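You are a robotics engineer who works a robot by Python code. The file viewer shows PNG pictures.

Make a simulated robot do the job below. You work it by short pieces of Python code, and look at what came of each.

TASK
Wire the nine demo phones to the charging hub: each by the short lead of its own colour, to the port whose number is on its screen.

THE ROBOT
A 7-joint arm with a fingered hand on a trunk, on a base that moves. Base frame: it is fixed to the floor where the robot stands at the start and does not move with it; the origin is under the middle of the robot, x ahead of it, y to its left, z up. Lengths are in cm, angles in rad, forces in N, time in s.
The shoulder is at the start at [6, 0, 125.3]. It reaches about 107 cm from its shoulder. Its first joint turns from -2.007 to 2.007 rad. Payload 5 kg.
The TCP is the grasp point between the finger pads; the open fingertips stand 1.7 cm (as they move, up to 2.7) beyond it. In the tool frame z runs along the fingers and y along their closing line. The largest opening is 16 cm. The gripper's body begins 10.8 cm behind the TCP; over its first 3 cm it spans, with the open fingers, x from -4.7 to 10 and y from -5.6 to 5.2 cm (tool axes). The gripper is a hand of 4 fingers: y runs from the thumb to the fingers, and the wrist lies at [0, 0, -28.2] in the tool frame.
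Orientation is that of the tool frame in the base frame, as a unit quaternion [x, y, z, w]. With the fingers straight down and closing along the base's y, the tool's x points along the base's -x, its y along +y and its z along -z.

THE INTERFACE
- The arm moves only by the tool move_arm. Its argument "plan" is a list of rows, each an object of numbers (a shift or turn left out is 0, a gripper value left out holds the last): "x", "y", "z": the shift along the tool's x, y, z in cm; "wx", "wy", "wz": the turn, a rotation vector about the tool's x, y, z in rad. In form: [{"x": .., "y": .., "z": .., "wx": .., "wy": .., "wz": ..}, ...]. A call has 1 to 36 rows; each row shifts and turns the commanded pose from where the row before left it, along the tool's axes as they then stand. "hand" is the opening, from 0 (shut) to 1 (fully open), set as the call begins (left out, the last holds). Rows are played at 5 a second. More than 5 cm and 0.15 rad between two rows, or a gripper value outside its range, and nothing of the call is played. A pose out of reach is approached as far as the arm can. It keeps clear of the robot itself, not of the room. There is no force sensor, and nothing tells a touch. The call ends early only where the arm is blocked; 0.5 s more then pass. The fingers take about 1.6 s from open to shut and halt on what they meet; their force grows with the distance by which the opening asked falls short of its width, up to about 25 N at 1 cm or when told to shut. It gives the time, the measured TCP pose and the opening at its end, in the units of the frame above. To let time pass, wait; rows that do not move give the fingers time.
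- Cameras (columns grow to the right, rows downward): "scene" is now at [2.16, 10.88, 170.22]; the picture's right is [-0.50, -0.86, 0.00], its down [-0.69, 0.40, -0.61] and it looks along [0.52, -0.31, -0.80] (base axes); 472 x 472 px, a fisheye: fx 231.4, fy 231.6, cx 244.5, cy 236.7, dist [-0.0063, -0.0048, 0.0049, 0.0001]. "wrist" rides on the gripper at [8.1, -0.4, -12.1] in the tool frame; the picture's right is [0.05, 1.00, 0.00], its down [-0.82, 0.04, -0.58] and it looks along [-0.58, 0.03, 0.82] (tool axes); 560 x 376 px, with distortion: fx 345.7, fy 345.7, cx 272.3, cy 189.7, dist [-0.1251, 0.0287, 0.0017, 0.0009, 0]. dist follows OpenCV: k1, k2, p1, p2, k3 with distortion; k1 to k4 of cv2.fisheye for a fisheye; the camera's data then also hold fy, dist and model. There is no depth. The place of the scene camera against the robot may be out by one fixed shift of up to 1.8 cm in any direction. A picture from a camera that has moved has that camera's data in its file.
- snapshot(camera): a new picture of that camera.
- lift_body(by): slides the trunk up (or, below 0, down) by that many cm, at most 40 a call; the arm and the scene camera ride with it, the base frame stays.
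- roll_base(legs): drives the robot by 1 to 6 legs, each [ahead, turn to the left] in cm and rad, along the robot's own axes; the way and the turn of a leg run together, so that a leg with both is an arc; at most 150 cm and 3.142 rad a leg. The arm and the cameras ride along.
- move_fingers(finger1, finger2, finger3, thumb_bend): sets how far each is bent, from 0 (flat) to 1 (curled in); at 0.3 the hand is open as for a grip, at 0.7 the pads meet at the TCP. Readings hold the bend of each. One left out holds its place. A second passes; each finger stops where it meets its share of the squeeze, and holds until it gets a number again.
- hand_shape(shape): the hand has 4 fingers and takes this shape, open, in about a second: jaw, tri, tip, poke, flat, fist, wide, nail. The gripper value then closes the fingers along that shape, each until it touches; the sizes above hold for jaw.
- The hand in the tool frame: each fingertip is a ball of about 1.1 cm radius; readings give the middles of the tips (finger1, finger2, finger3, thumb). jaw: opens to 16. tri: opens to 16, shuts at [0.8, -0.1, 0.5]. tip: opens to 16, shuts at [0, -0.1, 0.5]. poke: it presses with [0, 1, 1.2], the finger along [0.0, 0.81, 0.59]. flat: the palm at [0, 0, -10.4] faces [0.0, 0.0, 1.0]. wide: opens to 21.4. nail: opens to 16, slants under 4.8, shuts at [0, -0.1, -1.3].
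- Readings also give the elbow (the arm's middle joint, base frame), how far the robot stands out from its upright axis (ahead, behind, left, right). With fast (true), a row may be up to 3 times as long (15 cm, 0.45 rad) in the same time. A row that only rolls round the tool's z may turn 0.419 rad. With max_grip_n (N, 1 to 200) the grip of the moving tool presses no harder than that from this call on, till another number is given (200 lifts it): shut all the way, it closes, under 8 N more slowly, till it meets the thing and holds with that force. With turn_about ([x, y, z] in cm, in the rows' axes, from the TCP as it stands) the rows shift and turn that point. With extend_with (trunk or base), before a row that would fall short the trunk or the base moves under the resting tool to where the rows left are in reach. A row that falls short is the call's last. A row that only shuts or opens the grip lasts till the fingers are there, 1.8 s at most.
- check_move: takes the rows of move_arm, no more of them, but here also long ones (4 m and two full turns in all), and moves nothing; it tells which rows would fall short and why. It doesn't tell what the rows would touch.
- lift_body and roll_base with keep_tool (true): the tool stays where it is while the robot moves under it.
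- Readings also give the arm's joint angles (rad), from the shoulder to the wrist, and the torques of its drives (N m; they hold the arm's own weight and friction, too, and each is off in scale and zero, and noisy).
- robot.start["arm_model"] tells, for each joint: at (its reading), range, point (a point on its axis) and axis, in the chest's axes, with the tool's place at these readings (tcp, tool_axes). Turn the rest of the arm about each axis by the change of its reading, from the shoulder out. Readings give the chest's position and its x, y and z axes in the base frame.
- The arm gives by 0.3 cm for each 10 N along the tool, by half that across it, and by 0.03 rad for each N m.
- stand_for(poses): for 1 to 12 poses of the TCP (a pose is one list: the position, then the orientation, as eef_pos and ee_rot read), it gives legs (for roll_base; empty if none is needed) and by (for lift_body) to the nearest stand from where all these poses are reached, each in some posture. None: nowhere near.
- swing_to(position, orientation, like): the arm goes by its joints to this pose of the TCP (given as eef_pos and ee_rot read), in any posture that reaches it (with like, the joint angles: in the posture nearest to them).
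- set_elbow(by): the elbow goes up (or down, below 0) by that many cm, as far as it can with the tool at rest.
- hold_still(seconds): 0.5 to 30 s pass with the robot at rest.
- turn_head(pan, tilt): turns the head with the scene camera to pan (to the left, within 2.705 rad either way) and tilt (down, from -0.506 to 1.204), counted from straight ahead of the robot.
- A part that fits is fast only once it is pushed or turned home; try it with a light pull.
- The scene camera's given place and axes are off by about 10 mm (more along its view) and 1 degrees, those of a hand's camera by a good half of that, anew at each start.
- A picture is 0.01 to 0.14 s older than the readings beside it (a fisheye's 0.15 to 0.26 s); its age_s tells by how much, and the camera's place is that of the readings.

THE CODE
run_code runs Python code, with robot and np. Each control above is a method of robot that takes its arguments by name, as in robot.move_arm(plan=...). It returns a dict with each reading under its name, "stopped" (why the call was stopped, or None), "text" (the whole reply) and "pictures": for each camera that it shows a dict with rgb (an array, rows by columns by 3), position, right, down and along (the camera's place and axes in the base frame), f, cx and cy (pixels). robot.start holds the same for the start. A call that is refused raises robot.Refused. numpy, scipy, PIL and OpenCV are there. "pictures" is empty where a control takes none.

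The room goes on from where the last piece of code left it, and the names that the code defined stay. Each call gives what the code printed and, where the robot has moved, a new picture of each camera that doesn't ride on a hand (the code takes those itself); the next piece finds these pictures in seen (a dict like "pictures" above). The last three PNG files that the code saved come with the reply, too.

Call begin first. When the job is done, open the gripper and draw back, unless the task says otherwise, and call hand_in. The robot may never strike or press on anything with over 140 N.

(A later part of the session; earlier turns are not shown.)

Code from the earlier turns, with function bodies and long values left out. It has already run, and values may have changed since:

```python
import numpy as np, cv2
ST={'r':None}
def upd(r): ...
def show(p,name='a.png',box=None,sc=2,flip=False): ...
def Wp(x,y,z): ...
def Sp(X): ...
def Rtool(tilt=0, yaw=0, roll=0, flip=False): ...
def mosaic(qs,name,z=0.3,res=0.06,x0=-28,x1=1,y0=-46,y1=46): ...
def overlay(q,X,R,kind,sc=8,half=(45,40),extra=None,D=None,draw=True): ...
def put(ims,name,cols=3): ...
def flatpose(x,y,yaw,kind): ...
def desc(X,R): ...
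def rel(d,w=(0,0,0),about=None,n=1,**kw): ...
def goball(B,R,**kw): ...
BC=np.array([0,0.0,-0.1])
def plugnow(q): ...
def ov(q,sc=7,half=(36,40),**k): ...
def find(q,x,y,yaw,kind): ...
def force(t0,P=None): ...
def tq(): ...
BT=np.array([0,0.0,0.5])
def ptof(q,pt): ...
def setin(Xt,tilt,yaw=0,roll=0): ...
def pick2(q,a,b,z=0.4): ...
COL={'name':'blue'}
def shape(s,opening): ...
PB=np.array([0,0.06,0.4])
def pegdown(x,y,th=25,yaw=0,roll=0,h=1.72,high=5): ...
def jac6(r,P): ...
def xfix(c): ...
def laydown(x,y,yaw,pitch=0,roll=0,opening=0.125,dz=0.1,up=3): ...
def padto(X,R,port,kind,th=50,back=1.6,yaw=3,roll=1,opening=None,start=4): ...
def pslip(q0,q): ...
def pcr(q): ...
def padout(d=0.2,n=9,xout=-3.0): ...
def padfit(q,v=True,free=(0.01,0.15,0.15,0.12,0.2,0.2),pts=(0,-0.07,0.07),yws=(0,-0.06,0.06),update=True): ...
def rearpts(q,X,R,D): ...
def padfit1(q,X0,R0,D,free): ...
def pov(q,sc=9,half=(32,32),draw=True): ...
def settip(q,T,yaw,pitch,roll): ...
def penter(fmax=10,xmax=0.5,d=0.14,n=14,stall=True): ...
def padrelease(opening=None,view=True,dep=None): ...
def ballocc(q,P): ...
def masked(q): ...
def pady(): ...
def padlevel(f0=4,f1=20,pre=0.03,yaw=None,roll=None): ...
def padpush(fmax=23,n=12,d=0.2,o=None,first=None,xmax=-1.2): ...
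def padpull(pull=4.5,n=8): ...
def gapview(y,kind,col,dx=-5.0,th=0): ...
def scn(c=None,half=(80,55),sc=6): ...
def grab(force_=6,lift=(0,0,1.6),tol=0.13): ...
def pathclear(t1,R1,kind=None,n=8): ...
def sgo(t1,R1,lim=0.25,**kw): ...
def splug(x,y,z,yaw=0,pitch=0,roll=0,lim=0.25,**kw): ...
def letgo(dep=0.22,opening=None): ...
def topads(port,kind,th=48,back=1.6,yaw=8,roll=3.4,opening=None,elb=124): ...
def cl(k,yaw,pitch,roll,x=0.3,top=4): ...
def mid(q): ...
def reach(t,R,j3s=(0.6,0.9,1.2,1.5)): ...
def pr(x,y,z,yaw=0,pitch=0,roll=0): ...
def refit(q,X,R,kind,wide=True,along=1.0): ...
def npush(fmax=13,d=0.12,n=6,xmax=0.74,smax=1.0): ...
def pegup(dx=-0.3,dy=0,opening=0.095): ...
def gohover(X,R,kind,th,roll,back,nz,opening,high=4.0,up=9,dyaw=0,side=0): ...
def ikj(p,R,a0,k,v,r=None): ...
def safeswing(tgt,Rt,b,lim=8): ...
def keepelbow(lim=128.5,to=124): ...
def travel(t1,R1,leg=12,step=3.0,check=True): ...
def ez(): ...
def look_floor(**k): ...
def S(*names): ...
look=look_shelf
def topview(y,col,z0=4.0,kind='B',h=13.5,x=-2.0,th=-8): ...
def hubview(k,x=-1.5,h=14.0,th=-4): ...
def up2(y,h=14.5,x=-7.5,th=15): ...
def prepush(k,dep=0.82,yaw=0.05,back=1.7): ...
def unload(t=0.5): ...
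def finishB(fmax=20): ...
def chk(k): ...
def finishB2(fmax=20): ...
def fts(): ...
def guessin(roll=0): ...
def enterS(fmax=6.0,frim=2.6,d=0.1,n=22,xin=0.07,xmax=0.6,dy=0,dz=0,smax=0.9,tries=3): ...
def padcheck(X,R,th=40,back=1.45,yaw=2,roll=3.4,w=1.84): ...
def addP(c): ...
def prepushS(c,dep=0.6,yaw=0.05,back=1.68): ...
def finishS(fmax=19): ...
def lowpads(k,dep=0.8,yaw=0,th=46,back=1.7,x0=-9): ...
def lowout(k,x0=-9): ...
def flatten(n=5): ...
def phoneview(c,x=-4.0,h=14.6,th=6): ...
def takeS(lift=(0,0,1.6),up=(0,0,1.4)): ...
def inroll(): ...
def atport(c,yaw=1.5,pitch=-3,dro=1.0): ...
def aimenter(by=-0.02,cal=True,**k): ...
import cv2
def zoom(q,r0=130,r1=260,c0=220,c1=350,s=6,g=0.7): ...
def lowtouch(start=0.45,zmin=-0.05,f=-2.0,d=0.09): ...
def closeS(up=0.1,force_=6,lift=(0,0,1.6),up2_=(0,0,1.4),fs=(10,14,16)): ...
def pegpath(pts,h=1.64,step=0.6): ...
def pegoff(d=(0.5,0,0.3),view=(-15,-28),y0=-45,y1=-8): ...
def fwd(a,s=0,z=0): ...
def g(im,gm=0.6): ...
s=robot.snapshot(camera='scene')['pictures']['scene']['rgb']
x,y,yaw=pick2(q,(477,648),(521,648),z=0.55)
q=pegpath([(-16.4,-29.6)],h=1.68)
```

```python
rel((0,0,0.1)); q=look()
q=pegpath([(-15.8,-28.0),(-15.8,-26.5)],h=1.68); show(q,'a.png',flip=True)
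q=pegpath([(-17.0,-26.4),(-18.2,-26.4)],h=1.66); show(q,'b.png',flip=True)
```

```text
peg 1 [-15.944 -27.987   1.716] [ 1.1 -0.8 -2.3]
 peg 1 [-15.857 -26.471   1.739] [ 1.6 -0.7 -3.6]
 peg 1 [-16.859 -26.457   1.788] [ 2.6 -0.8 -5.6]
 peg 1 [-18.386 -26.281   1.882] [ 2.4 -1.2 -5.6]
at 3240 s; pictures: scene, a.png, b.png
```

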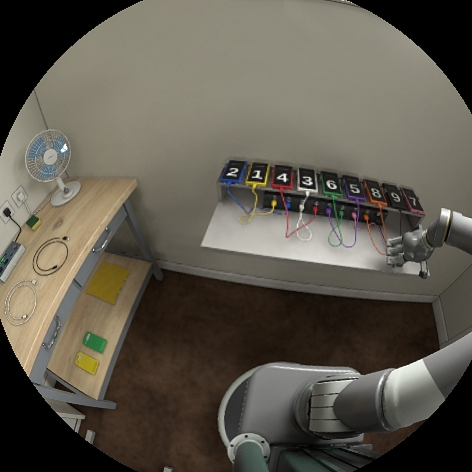

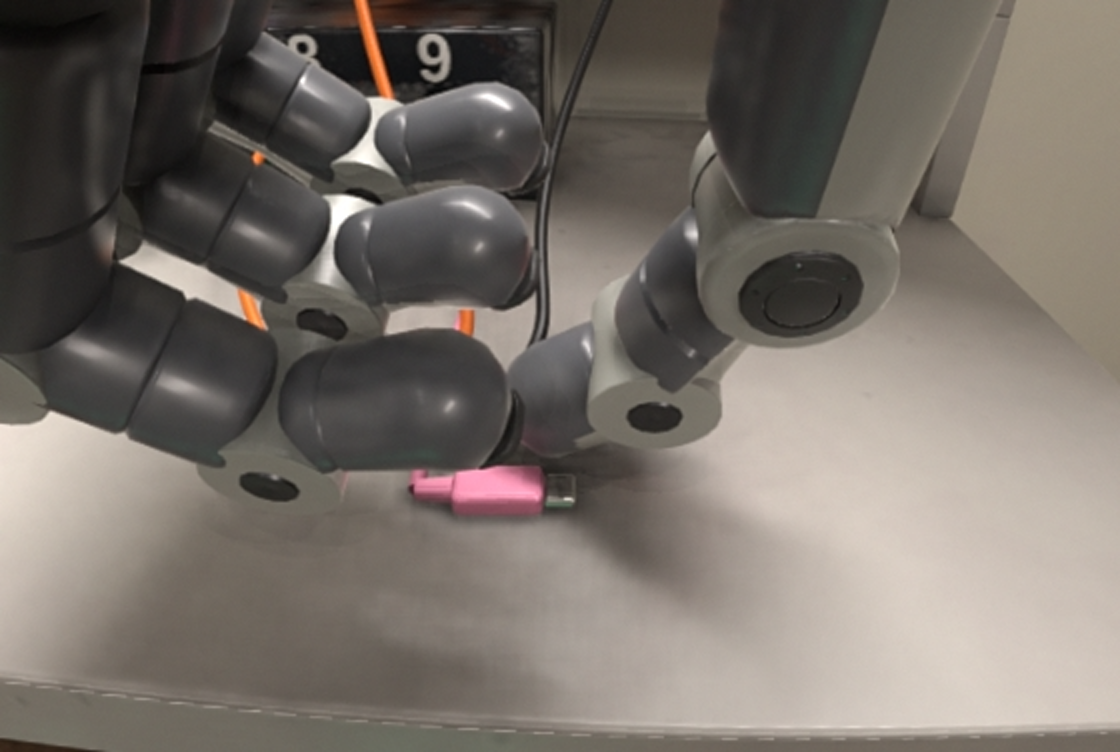

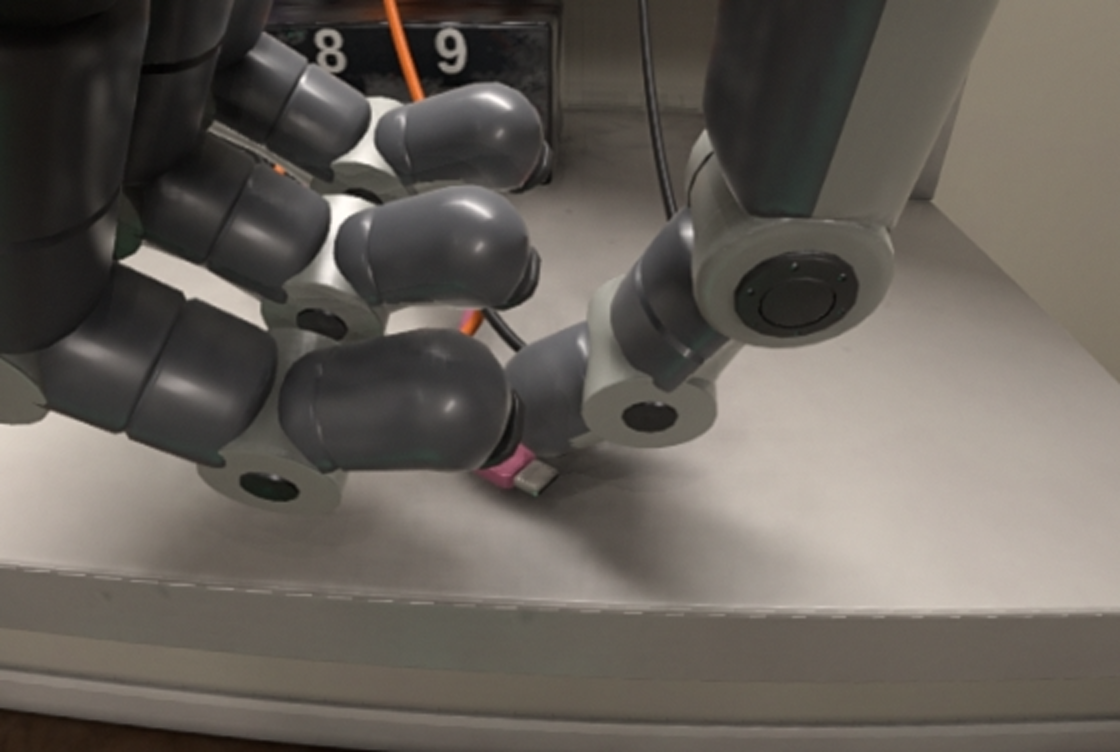

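```python
ST['t0']=tq(); rel((-0.9,0.45,-0.12),n=2); q=look(); print(ptof(q,PB),force(ST['t0']).round(1)); o=[zoom(q,170,290,220,340)]
rel((-0.6,0.8,0.0),n=2); q=look(); print(ptof(q,PB),force(ST['t0']).round(1)); o.append(zoom(q,170,290,220,340)); put(o,'c.png')
q=pegoff((0.0,-0.5,0.3),view=(-16,-28))
```

```text
[-19.095 -25.96    1.886] [ 1.4 -0.2 -2.7]
[-19.963 -25.152   1.811] [ 1.5  0.  -3.9]
at 3246 s; pictures: scene, c.png, a.png, b.png
```

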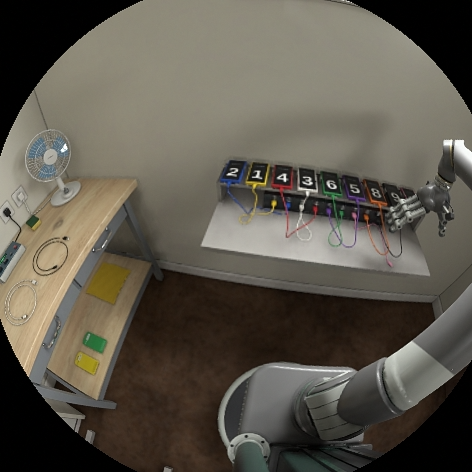

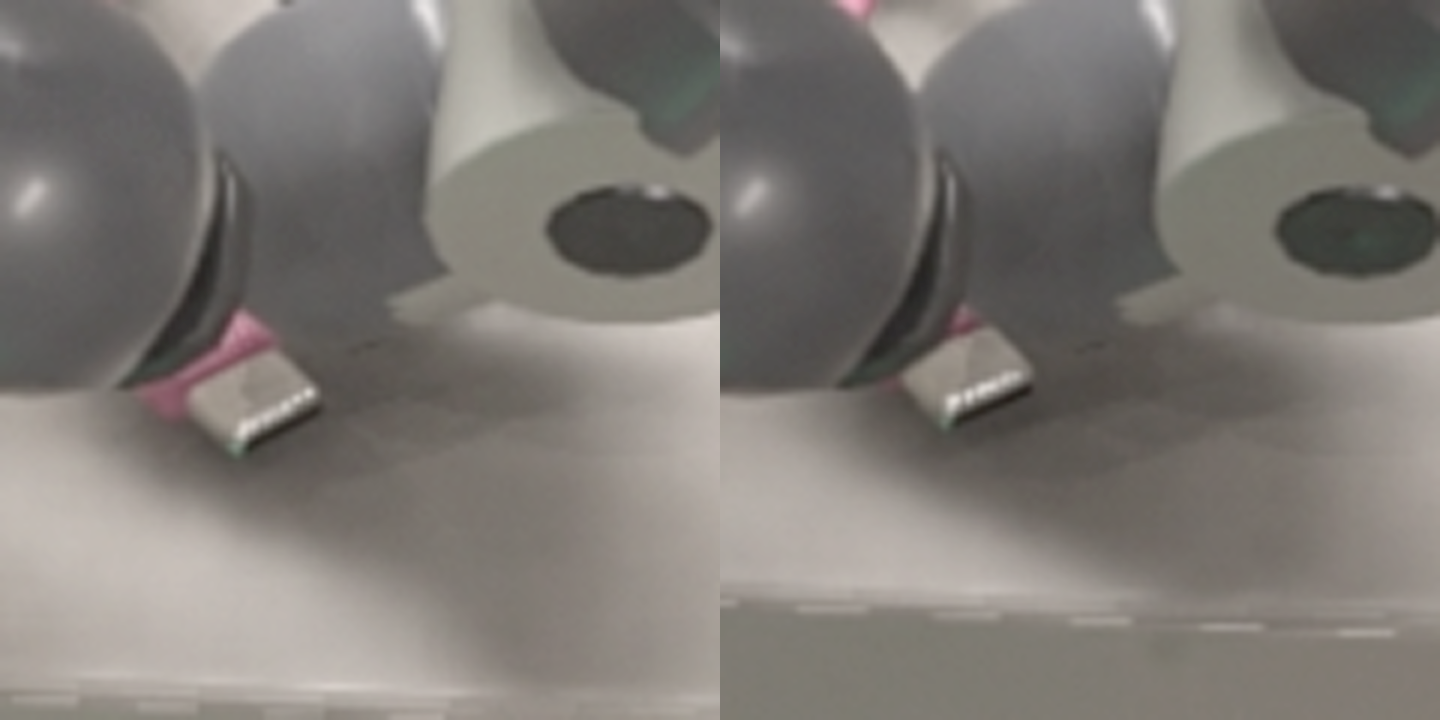

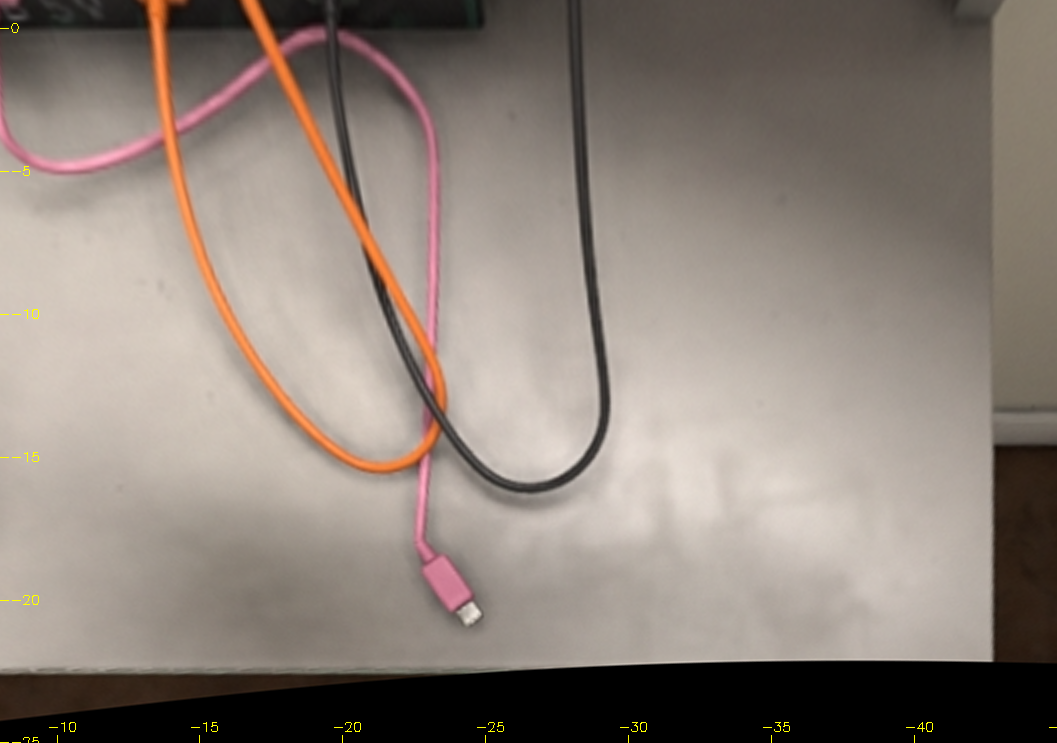

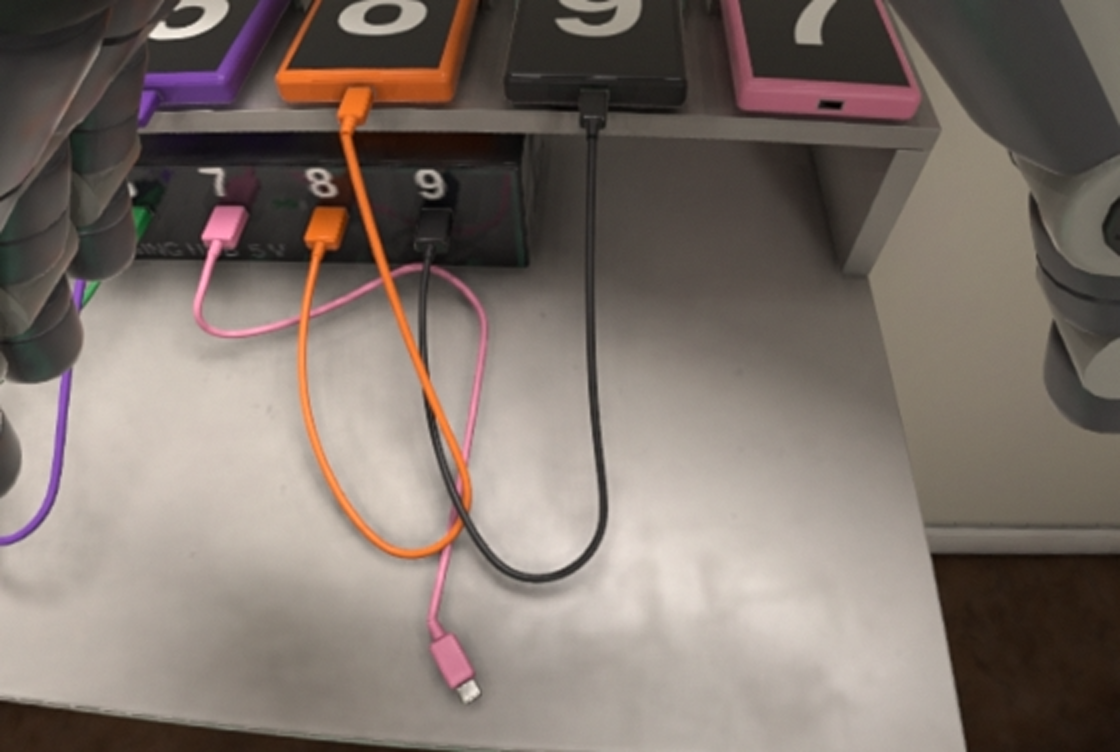

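```python
x,y,yaw=pick2(q,(441,640),(461,678),z=0.55); print(x,y,yaw)
X,R=find(q,x,y,yaw,'S')
shape('nail',0.095)
bp=lambda x,y,z,yaw,th=8,ro=2:(Wp(x,y,z)-Rtool(np.radians(th),np.radians(yaw),np.radians(ro))@BC,Rtool(np.radians(th),np.radians(yaw),np.radians(ro)))
travel(*bp(-20,-25,16,-80),step=2.5); print(ST['r']['joint angles'],ST['r']['elbow'])
travel(*bp(-19.5,-23.5,14,-160),step=2.5); print(ST['r']['joint angles'],ST['r']['elbow'])
q=look(); show(q,'b.png',flip=True); put([overlay(q,X,R,'S',6,(36,50))],'a.png')
```

```text
-20.05329005225332 -24.125226356754432 -145.10918630087224
found pos [-20.193 -24.155   0.307] yaw -145.4 pitch(down+) -12.1 roll -0.0 4.54
[1.529, 0.812, 1.669, 1.677, -1.543, 1.869, -0.564] [17.99, -36.68, 126.3]
[1.337, 0.785, 1.466, 1.548, -1.511, 2.014, 0.714] [23.4, -36.15, 126.09]
at 3258 s; pictures: scene, b.png, a.png
```

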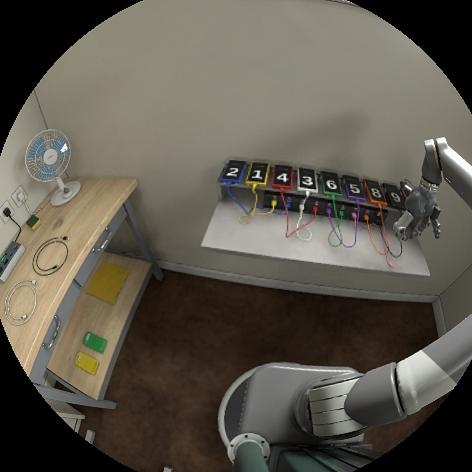

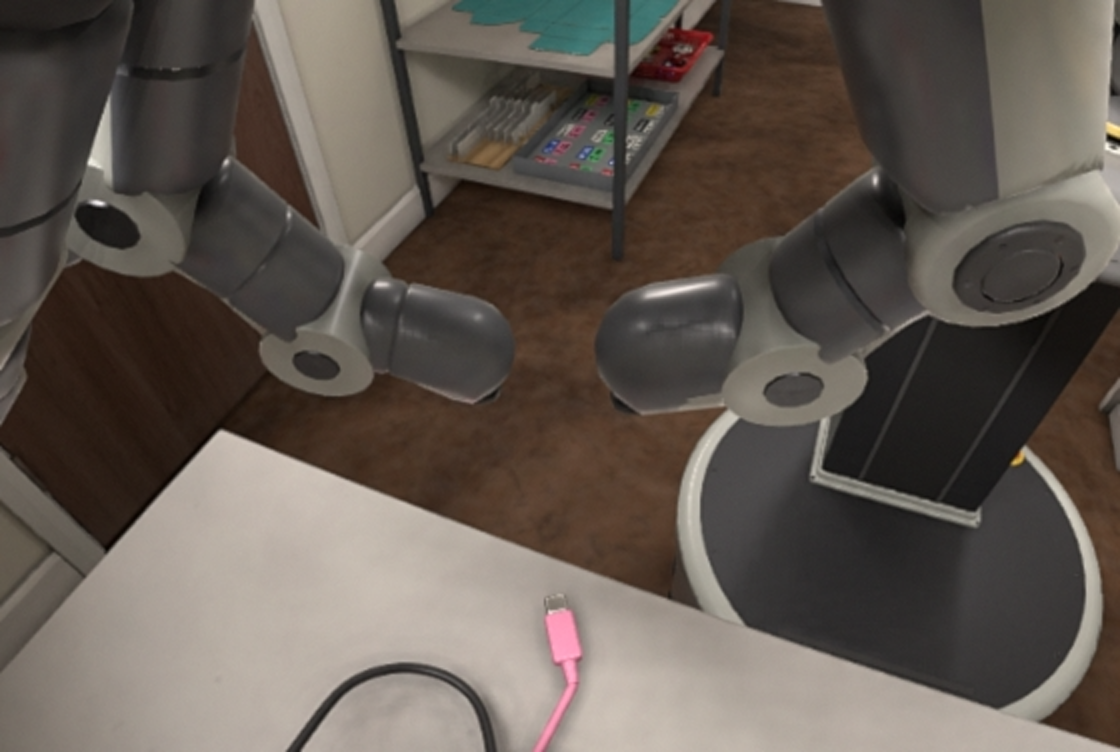

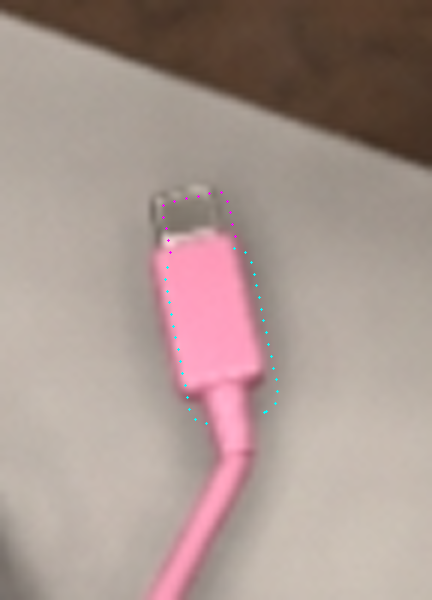

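```python
x,y,yaw=pick2(q,(566,654),(557,613),z=0.55); print(x,y,yaw)
X,R=find(q,x,y,yaw,'S'); X,R=flatpose(Sp(X)[0],Sp(X)[1],np.radians(-145.5),'S')
X,R=gohover(X,R,'S',8,2.3,1.35,0.19,0.095,dyaw=-12)
```

```text
-20.17489521022986 -24.350874822331107 -144.76869117295368
found pos [-20.21  -24.357   0.308] yaw -144.4 pitch(down+) 8.8 roll -0.1 5.61
[[(0.56, 'f1', 'shelf'), (0.72, 'th', 'shelf')], [(4.56, 'f1', 'shelf'), (4.72, 'th', 'shelf')]]
[1.337, 0.859, 1.454, 1.632, -1.543, 1.911, 0.796]
f1 [2.99, 12.18, -1.23]
far  pos [-20.285 -24.364   0.301] yaw -144.8 pitch(down+) 3.7 roll -0.2 4.69
near pos [-20.233 -24.296   0.299] yaw -144.5 pitch(down+) 2.7 roll 0.0 4.51
hover lm 0 N [-19.157 -23.472   1.041] tq [-21.23, 10.08, -6.48, -0.16, 0.04, -0.1] f2 [1.85, -1.2] th [-1.93, -1.4] idle [12.51, -1.52] [12.51, -1.5] w 1.49
at 3263 s; pictures: scene, a.png, b.png
```

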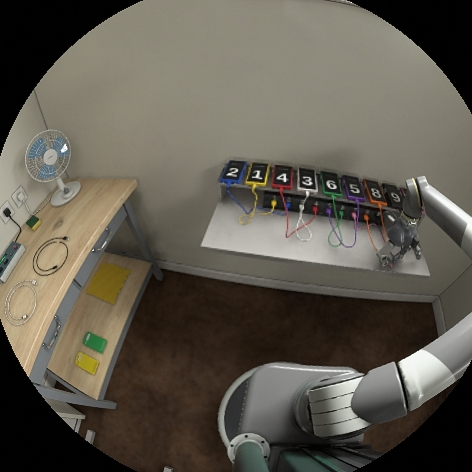

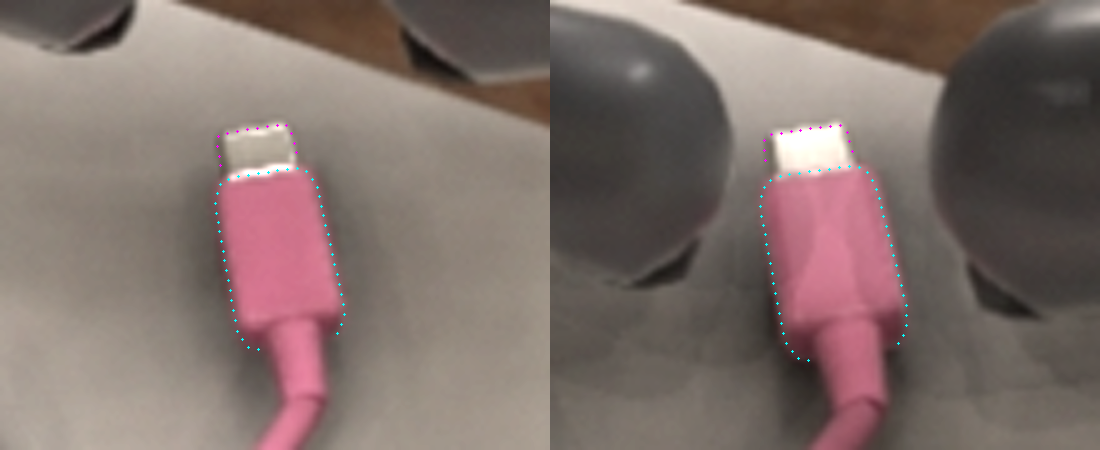

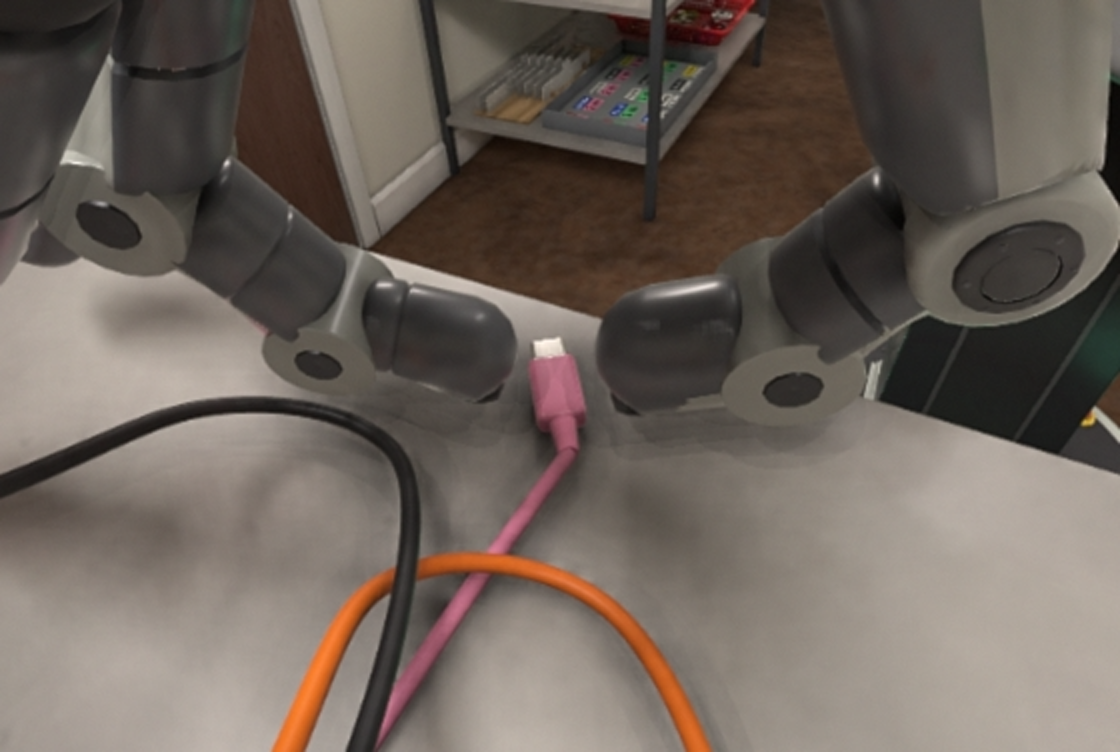

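```python
q,F=lowtouch(start=0.5,zmin=-0.1); print(ST['r']['fingertips']); show(q,'b.png',flip=True)
```

```text
low lm 0 N [-19.39  -23.625   0.281] err [-0.04 -0.02  0.22] F [ 0.2  0.  -0.4] plug z 0.30
 low lm 0 N [-19.205 -23.552   0.177] err [ 0.12 -0.05  0.32] F [ 0.3  0.1 -0.3] plug z 0.31
 low lm 0 N [-19.262 -23.545   0.135] err [-0.12  0.02  0.36] F [ 0.2  0.1 -0.4] plug z 0.32
 low lm 0 N [-19.262 -23.49    0.045] err [0.03 0.01 0.45] F [0.2 0.2 0.4] plug z 0.33
 low lm 0 N [-19.251 -23.482   0.055] err [-0.04  0.07  0.45] F [-0.1 -0.   0.3] plug z 0.34
 low lm 0 N [-19.087 -23.435  -0.045] err [0.12 0.01 0.55] F [ 0.3 -0.  -1. ] plug z 0.34
 low lm 0 N [-19.093 -23.425  -0.06 ] err [-0.01  0.05  0.56] F [ 0.7 -0.5 -3.3] plug z 0.35
[[3.02, 12.51, -1.52], [0.0, 1.85, -1.2], [-3.01, 12.51, -1.5], [-0.04, -1.93, -1.4]]
at 3267 s; pictures: scene, a.png, b.png
```

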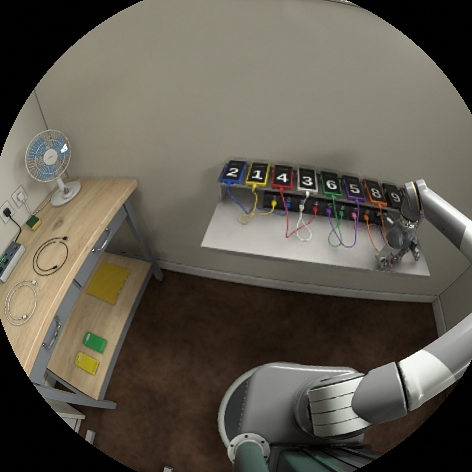

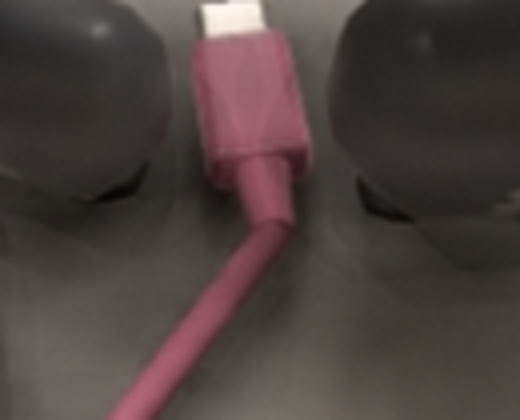

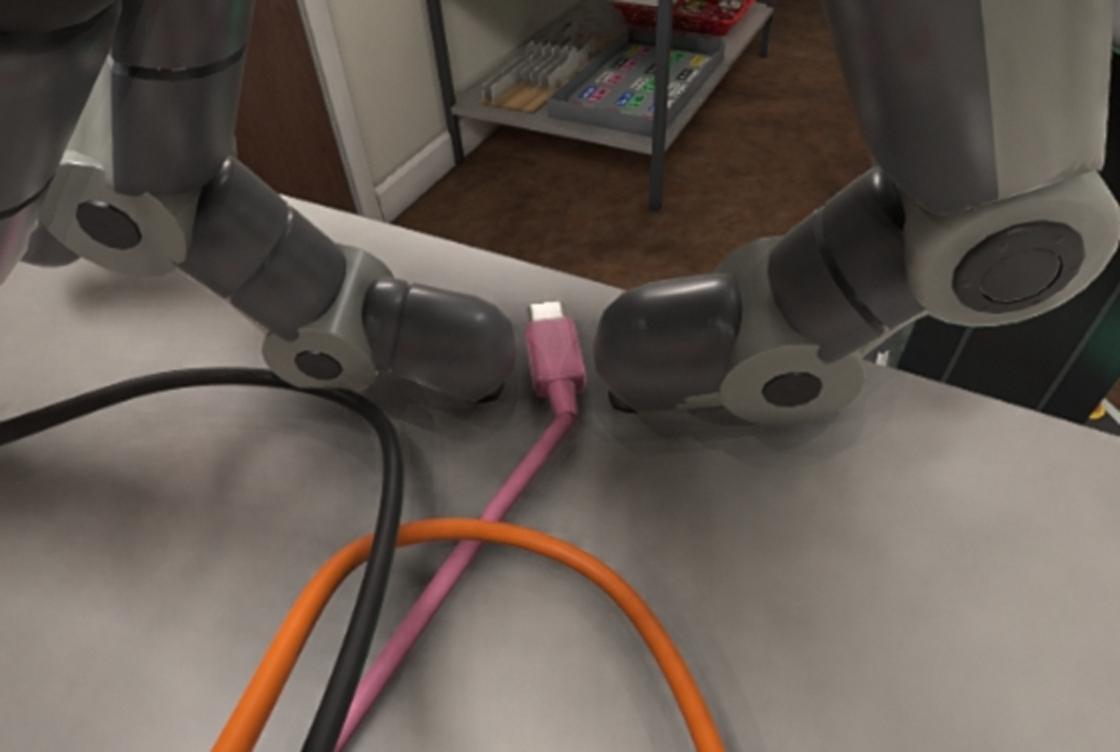

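```python
fwd(0.14,0.03,0.14)
def flatten(n=5):
    for i in range(4):
        upd(robot.move_fingers(finger1=0.0,finger3=0.0)); m=max(ST['r']['bend'][0],ST['r']['bend'][2])
        if m<0.04 or (i>=2 and m<0.07): return
    print('NOT FLAT',ST['r']['bend'])
q=closeS(up=0,lift=(0,0,1.4),up2_=(0,0,1.1)); print(ST['r']['fingertips'],ST['r']['bend'])
```

```text
N [-19.18  -23.559  -0.112] [-0.8 -0.5 -1.1]
f2 [1.02, -1.19] th [-1.57, -1.48] gap 0.29 [-0.8  0.9 -3.2]
width 0.44 0.31 held True f2 [1.02, -1.19] th [-1.48, -1.45] gap 0.20
f2 [1.11, -1.13] th [-1.51, -1.31] gap 0.32
  infit in tool [-1.183 -0.12  -0.248] tilt 10.4 yaw -1.2 roll 2.4 3.48 reg 0.82
  infit in tool [-1.158 -0.123 -0.279] tilt 10.6 yaw -1.2 roll 2.5 3.45 reg 0.82
zp -0.4959169761180552
[[3.08, 12.65, -1.65], [-0.03, 1.11, -1.13], [-2.98, 12.55, -1.56], [0.01, -1.51, -1.31]] [0.01, 0.74, 0.01, 0.6]
at 3274 s; pictures: scene, c.png, a.png, b.png
```

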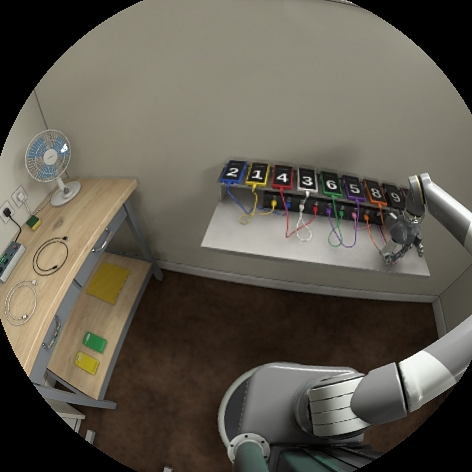

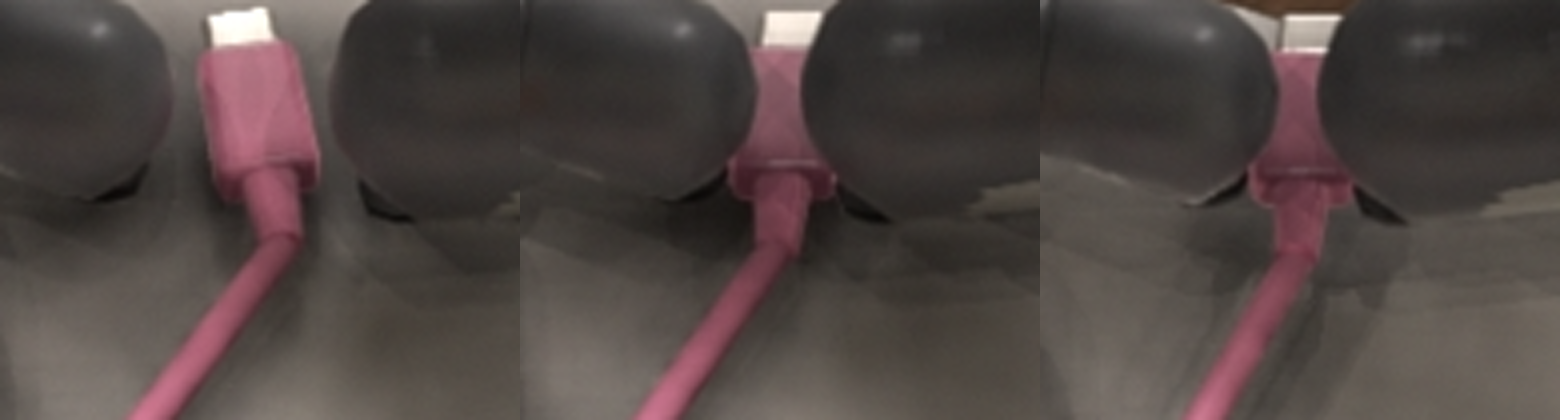

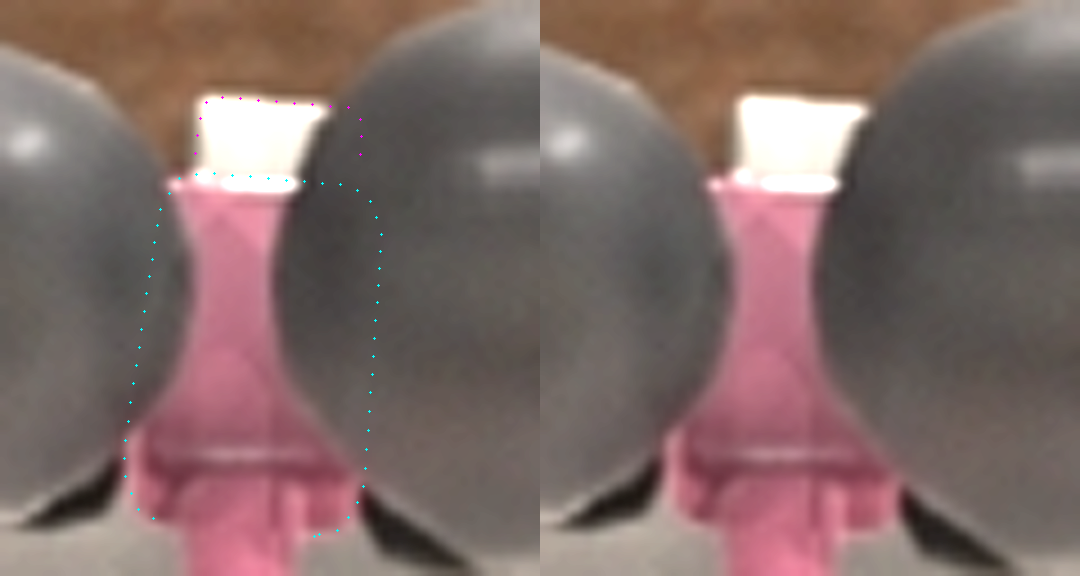

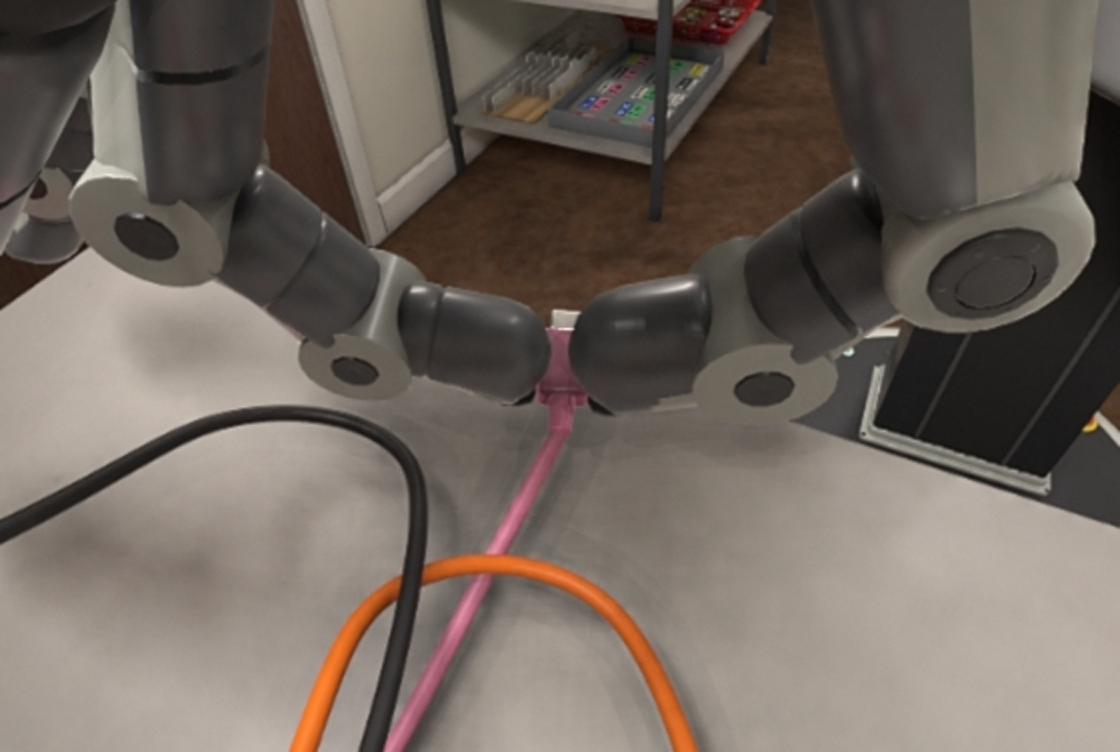

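```python
setin([-1.32,-0.10,-0.07],9.8,-1.3,-1.2)
print(desc(*plugnow(q)))
splug(-20.7,-25,1.3,-157,-2,1); t0=tq()
splug(-20.8,-29.5,1.3,-157,-2,1,step=1.5); q1=look(); print(force(t0).round(1),fts())
splug(-19.8,-34,1.3,-152,-2,1,step=1.5); q2=look(); print(force(t0).round(1),fts())
splug(-17.5,-38.3,1.5,-145,-2,1,step=1.5); q=look(); print(force(t0).round(1),fts(),ST['r']['joint angles'])
show(q2,'a.png',flip=True); show(q,'b.png',flip=True)
def scz(r0=170,c0=330,n=120):
    s=robot.snapshot(camera='scene')['pictures']['scene']['rgb']; put([cv2.resize(s[r0:r0+n,c0:c0+n],None,fx=960/n,fy=960/n,interpolation=cv2.INTER_CUBIC)],'c.png')
scz()
```

```text
pos [-20.651 -24.035   2.53 ] yaw -157.7 pitch(down+) 2.1 roll 1.4
[-0.1 -0.3  0.7] f2 [1.11, -1.13] th [-1.51, -1.31] gap 0.32
[-0.   0.1  2.8] f2 [1.11, -1.13] th [-1.51, -1.31] gap 0.32
[-0.6 -0.4  5. ] f2 [1.11, -1.13] th [-1.51, -1.31] gap 0.32 [1.232, 1.002, 1.194, 1.363, -1.663, 1.847, 0.342]
at 3278 s; pictures: scene, a.png, b.png, c.png
```

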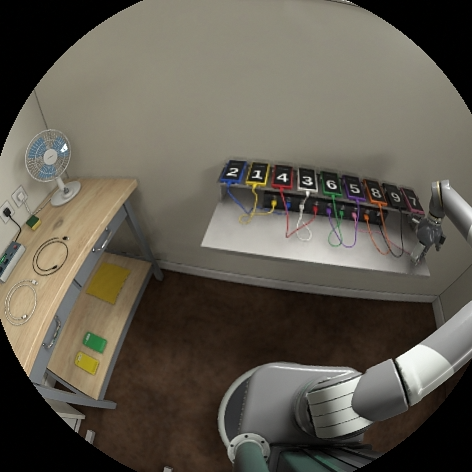

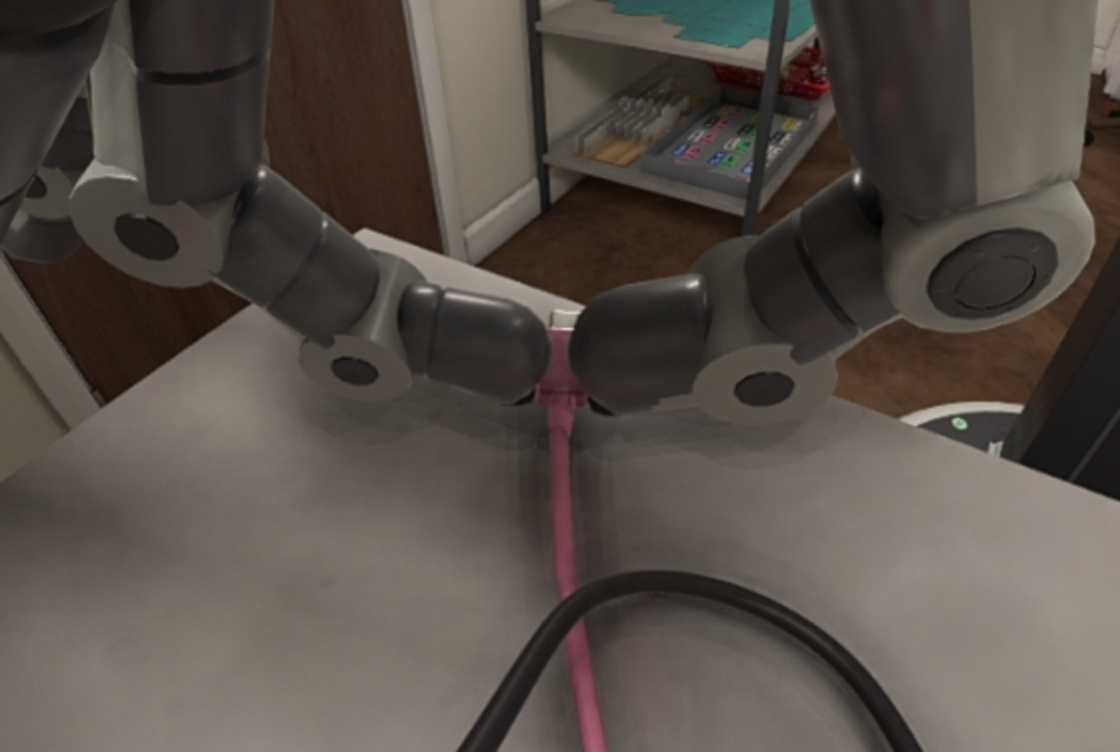

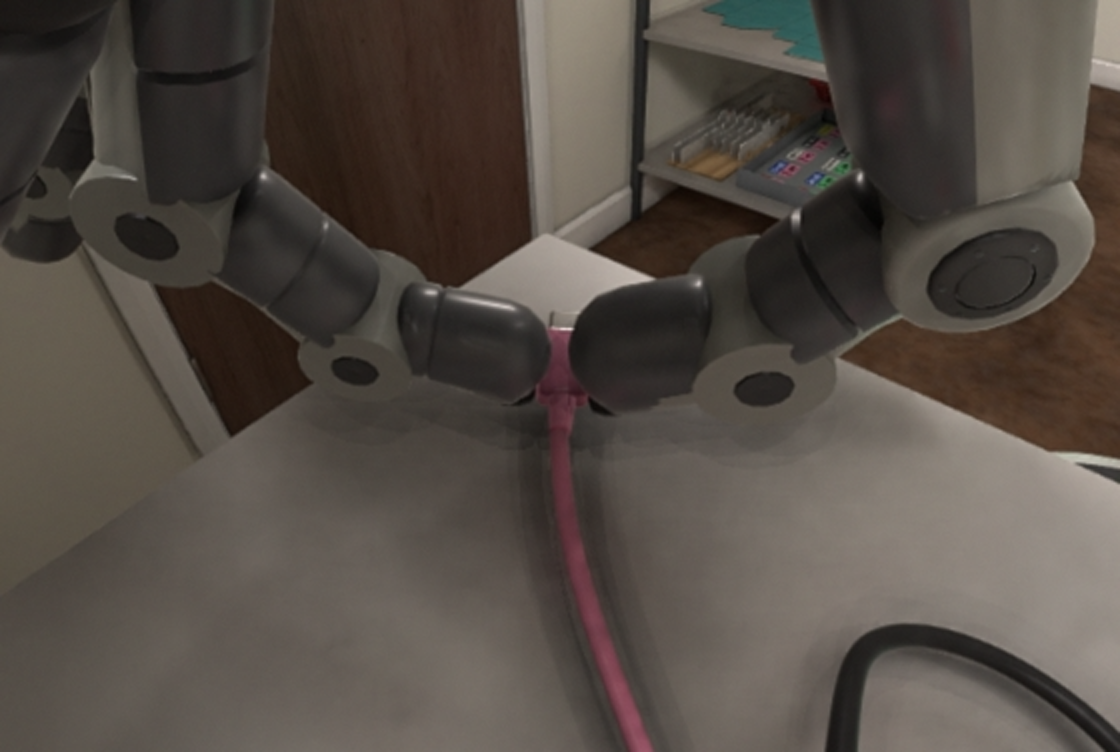

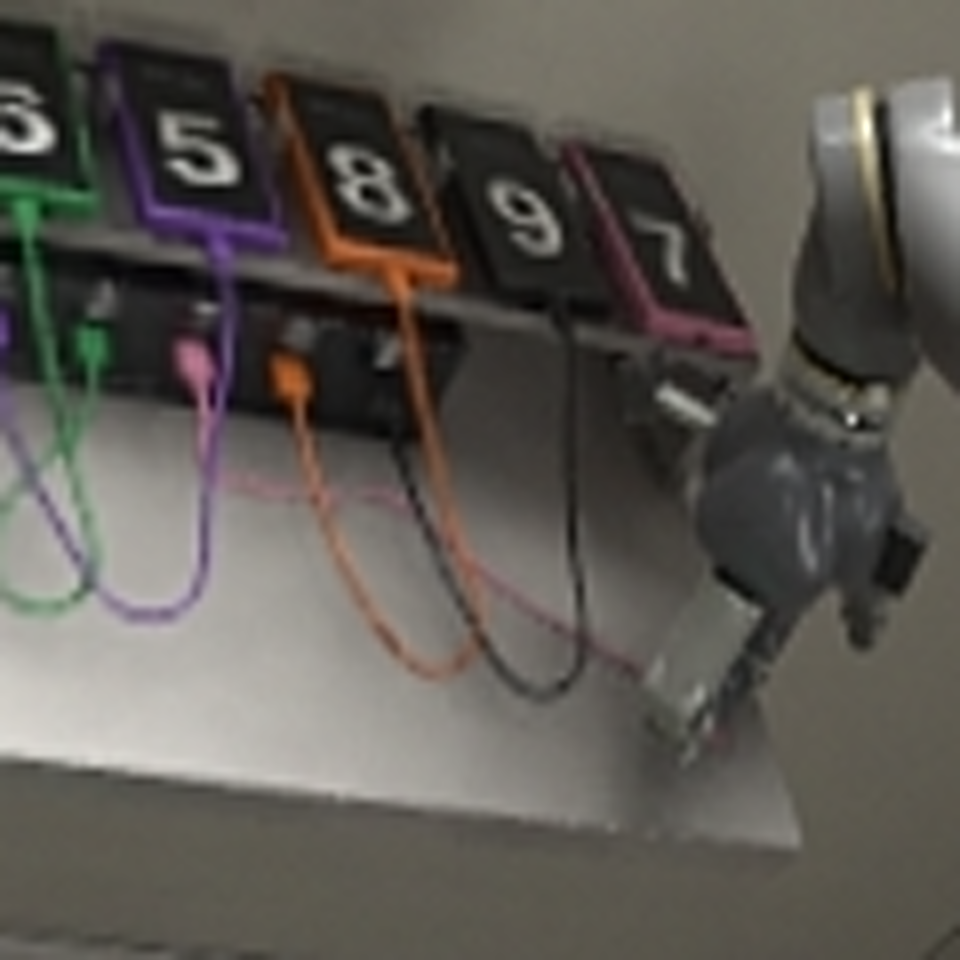

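```python
def boot(x,y,z,yaw,pitch=-3,roll=0.5):
    a=np.radians(yaw); return pr(x+2.95*np.cos(a),y+2.95*np.sin(a),z,yaw,pitch,roll)
sgo(*boot(-13.8,-36,6,-145),step=2); print(fts())
sgo(*boot(-11.3,-35.5,11,-145),step=2); q1=look()
sgo(*boot(-10.5,-35,14,-140),step=2); q1=look(); print(fts(),ST['r']['joint angles']); show(q1,'a.png',flip=True); scz()
```

```text
f2 [1.11, -1.13] th [-1.51, -1.31] gap 0.32
f2 [1.11, -1.13] th [-1.51, -1.31] gap 0.32 [0.986, 0.883, 1.054, 0.99, -1.672, 2.138, -0.056]
at 3281 s; pictures: scene, a.png, c.png
```

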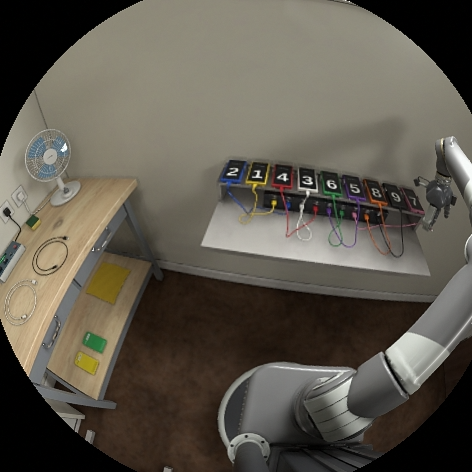

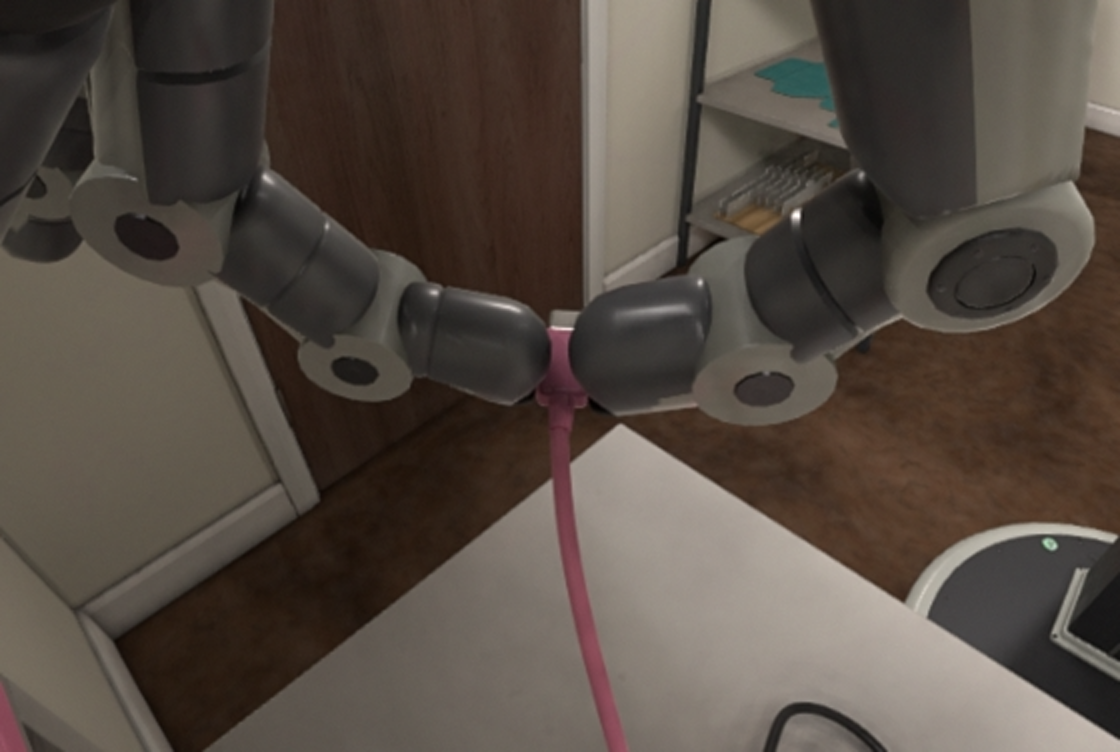

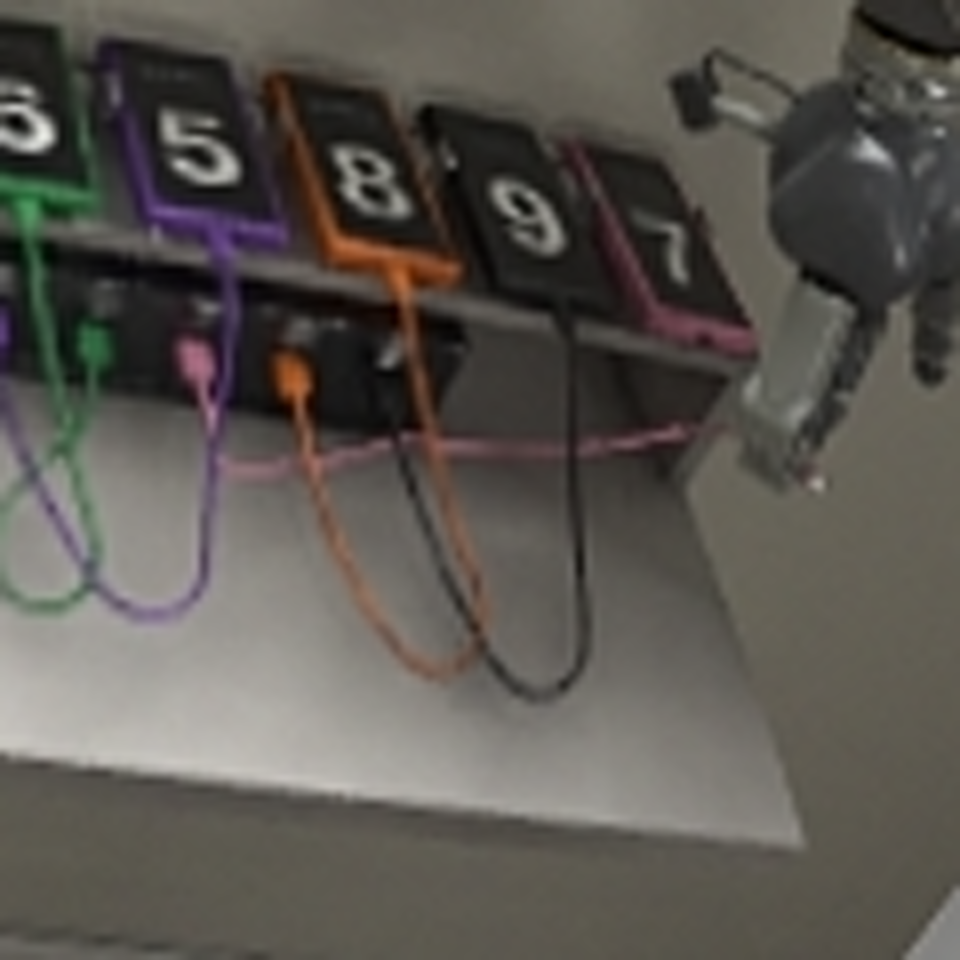

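```python
for yw in (-110,-80,-50,-25,0):
    sgo(*boot(-10.3,-34.8,14,yw)); print(yw,fts(),ST['r']['joint angles'])
q=look(verbose=True); show(q,'b.png',flip=True); scz(); put([ov(q,sc=9,half=(30,36)),ov(q,sc=9,half=(30,36),draw=False)],'a.png')
```

```text
-110 f2 [1.11, -1.13] th [-1.51, -1.31] gap 0.32 [1.082, 0.866, 1.162, 1.122, -1.637, 1.962, -0.417]
-80 f2 [1.11, -1.13] th [-1.51, -1.31] gap 0.32 [1.197, 0.88, 1.29, 1.229, -1.609, 1.805, -0.799]
-50 f2 [1.11, -1.13] th [-1.51, -1.31] gap 0.32 [1.279, 0.902, 1.374, 1.283, -1.541, 1.703, -1.274]
-25 f2 [1.11, -1.13] th [-1.51, -1.31] gap 0.32 [1.306, 0.951, 1.431, 1.262, -1.52, 1.705, -1.716]
0 f2 [1.11, -1.13] th [-1.51, -1.31] gap 0.32 [1.309, 0.993, 1.456, 1.215, -1.475, 1.747, -2.217]
loc 2098 4 D7:0.1 D8:0.1 N8:0.0 P8:0.2 d [ 0.09  -0.058 -0.041] sd [0.029 0.018 0.024]
at 3287 s; pictures: scene, b.png, c.png, a.png
```

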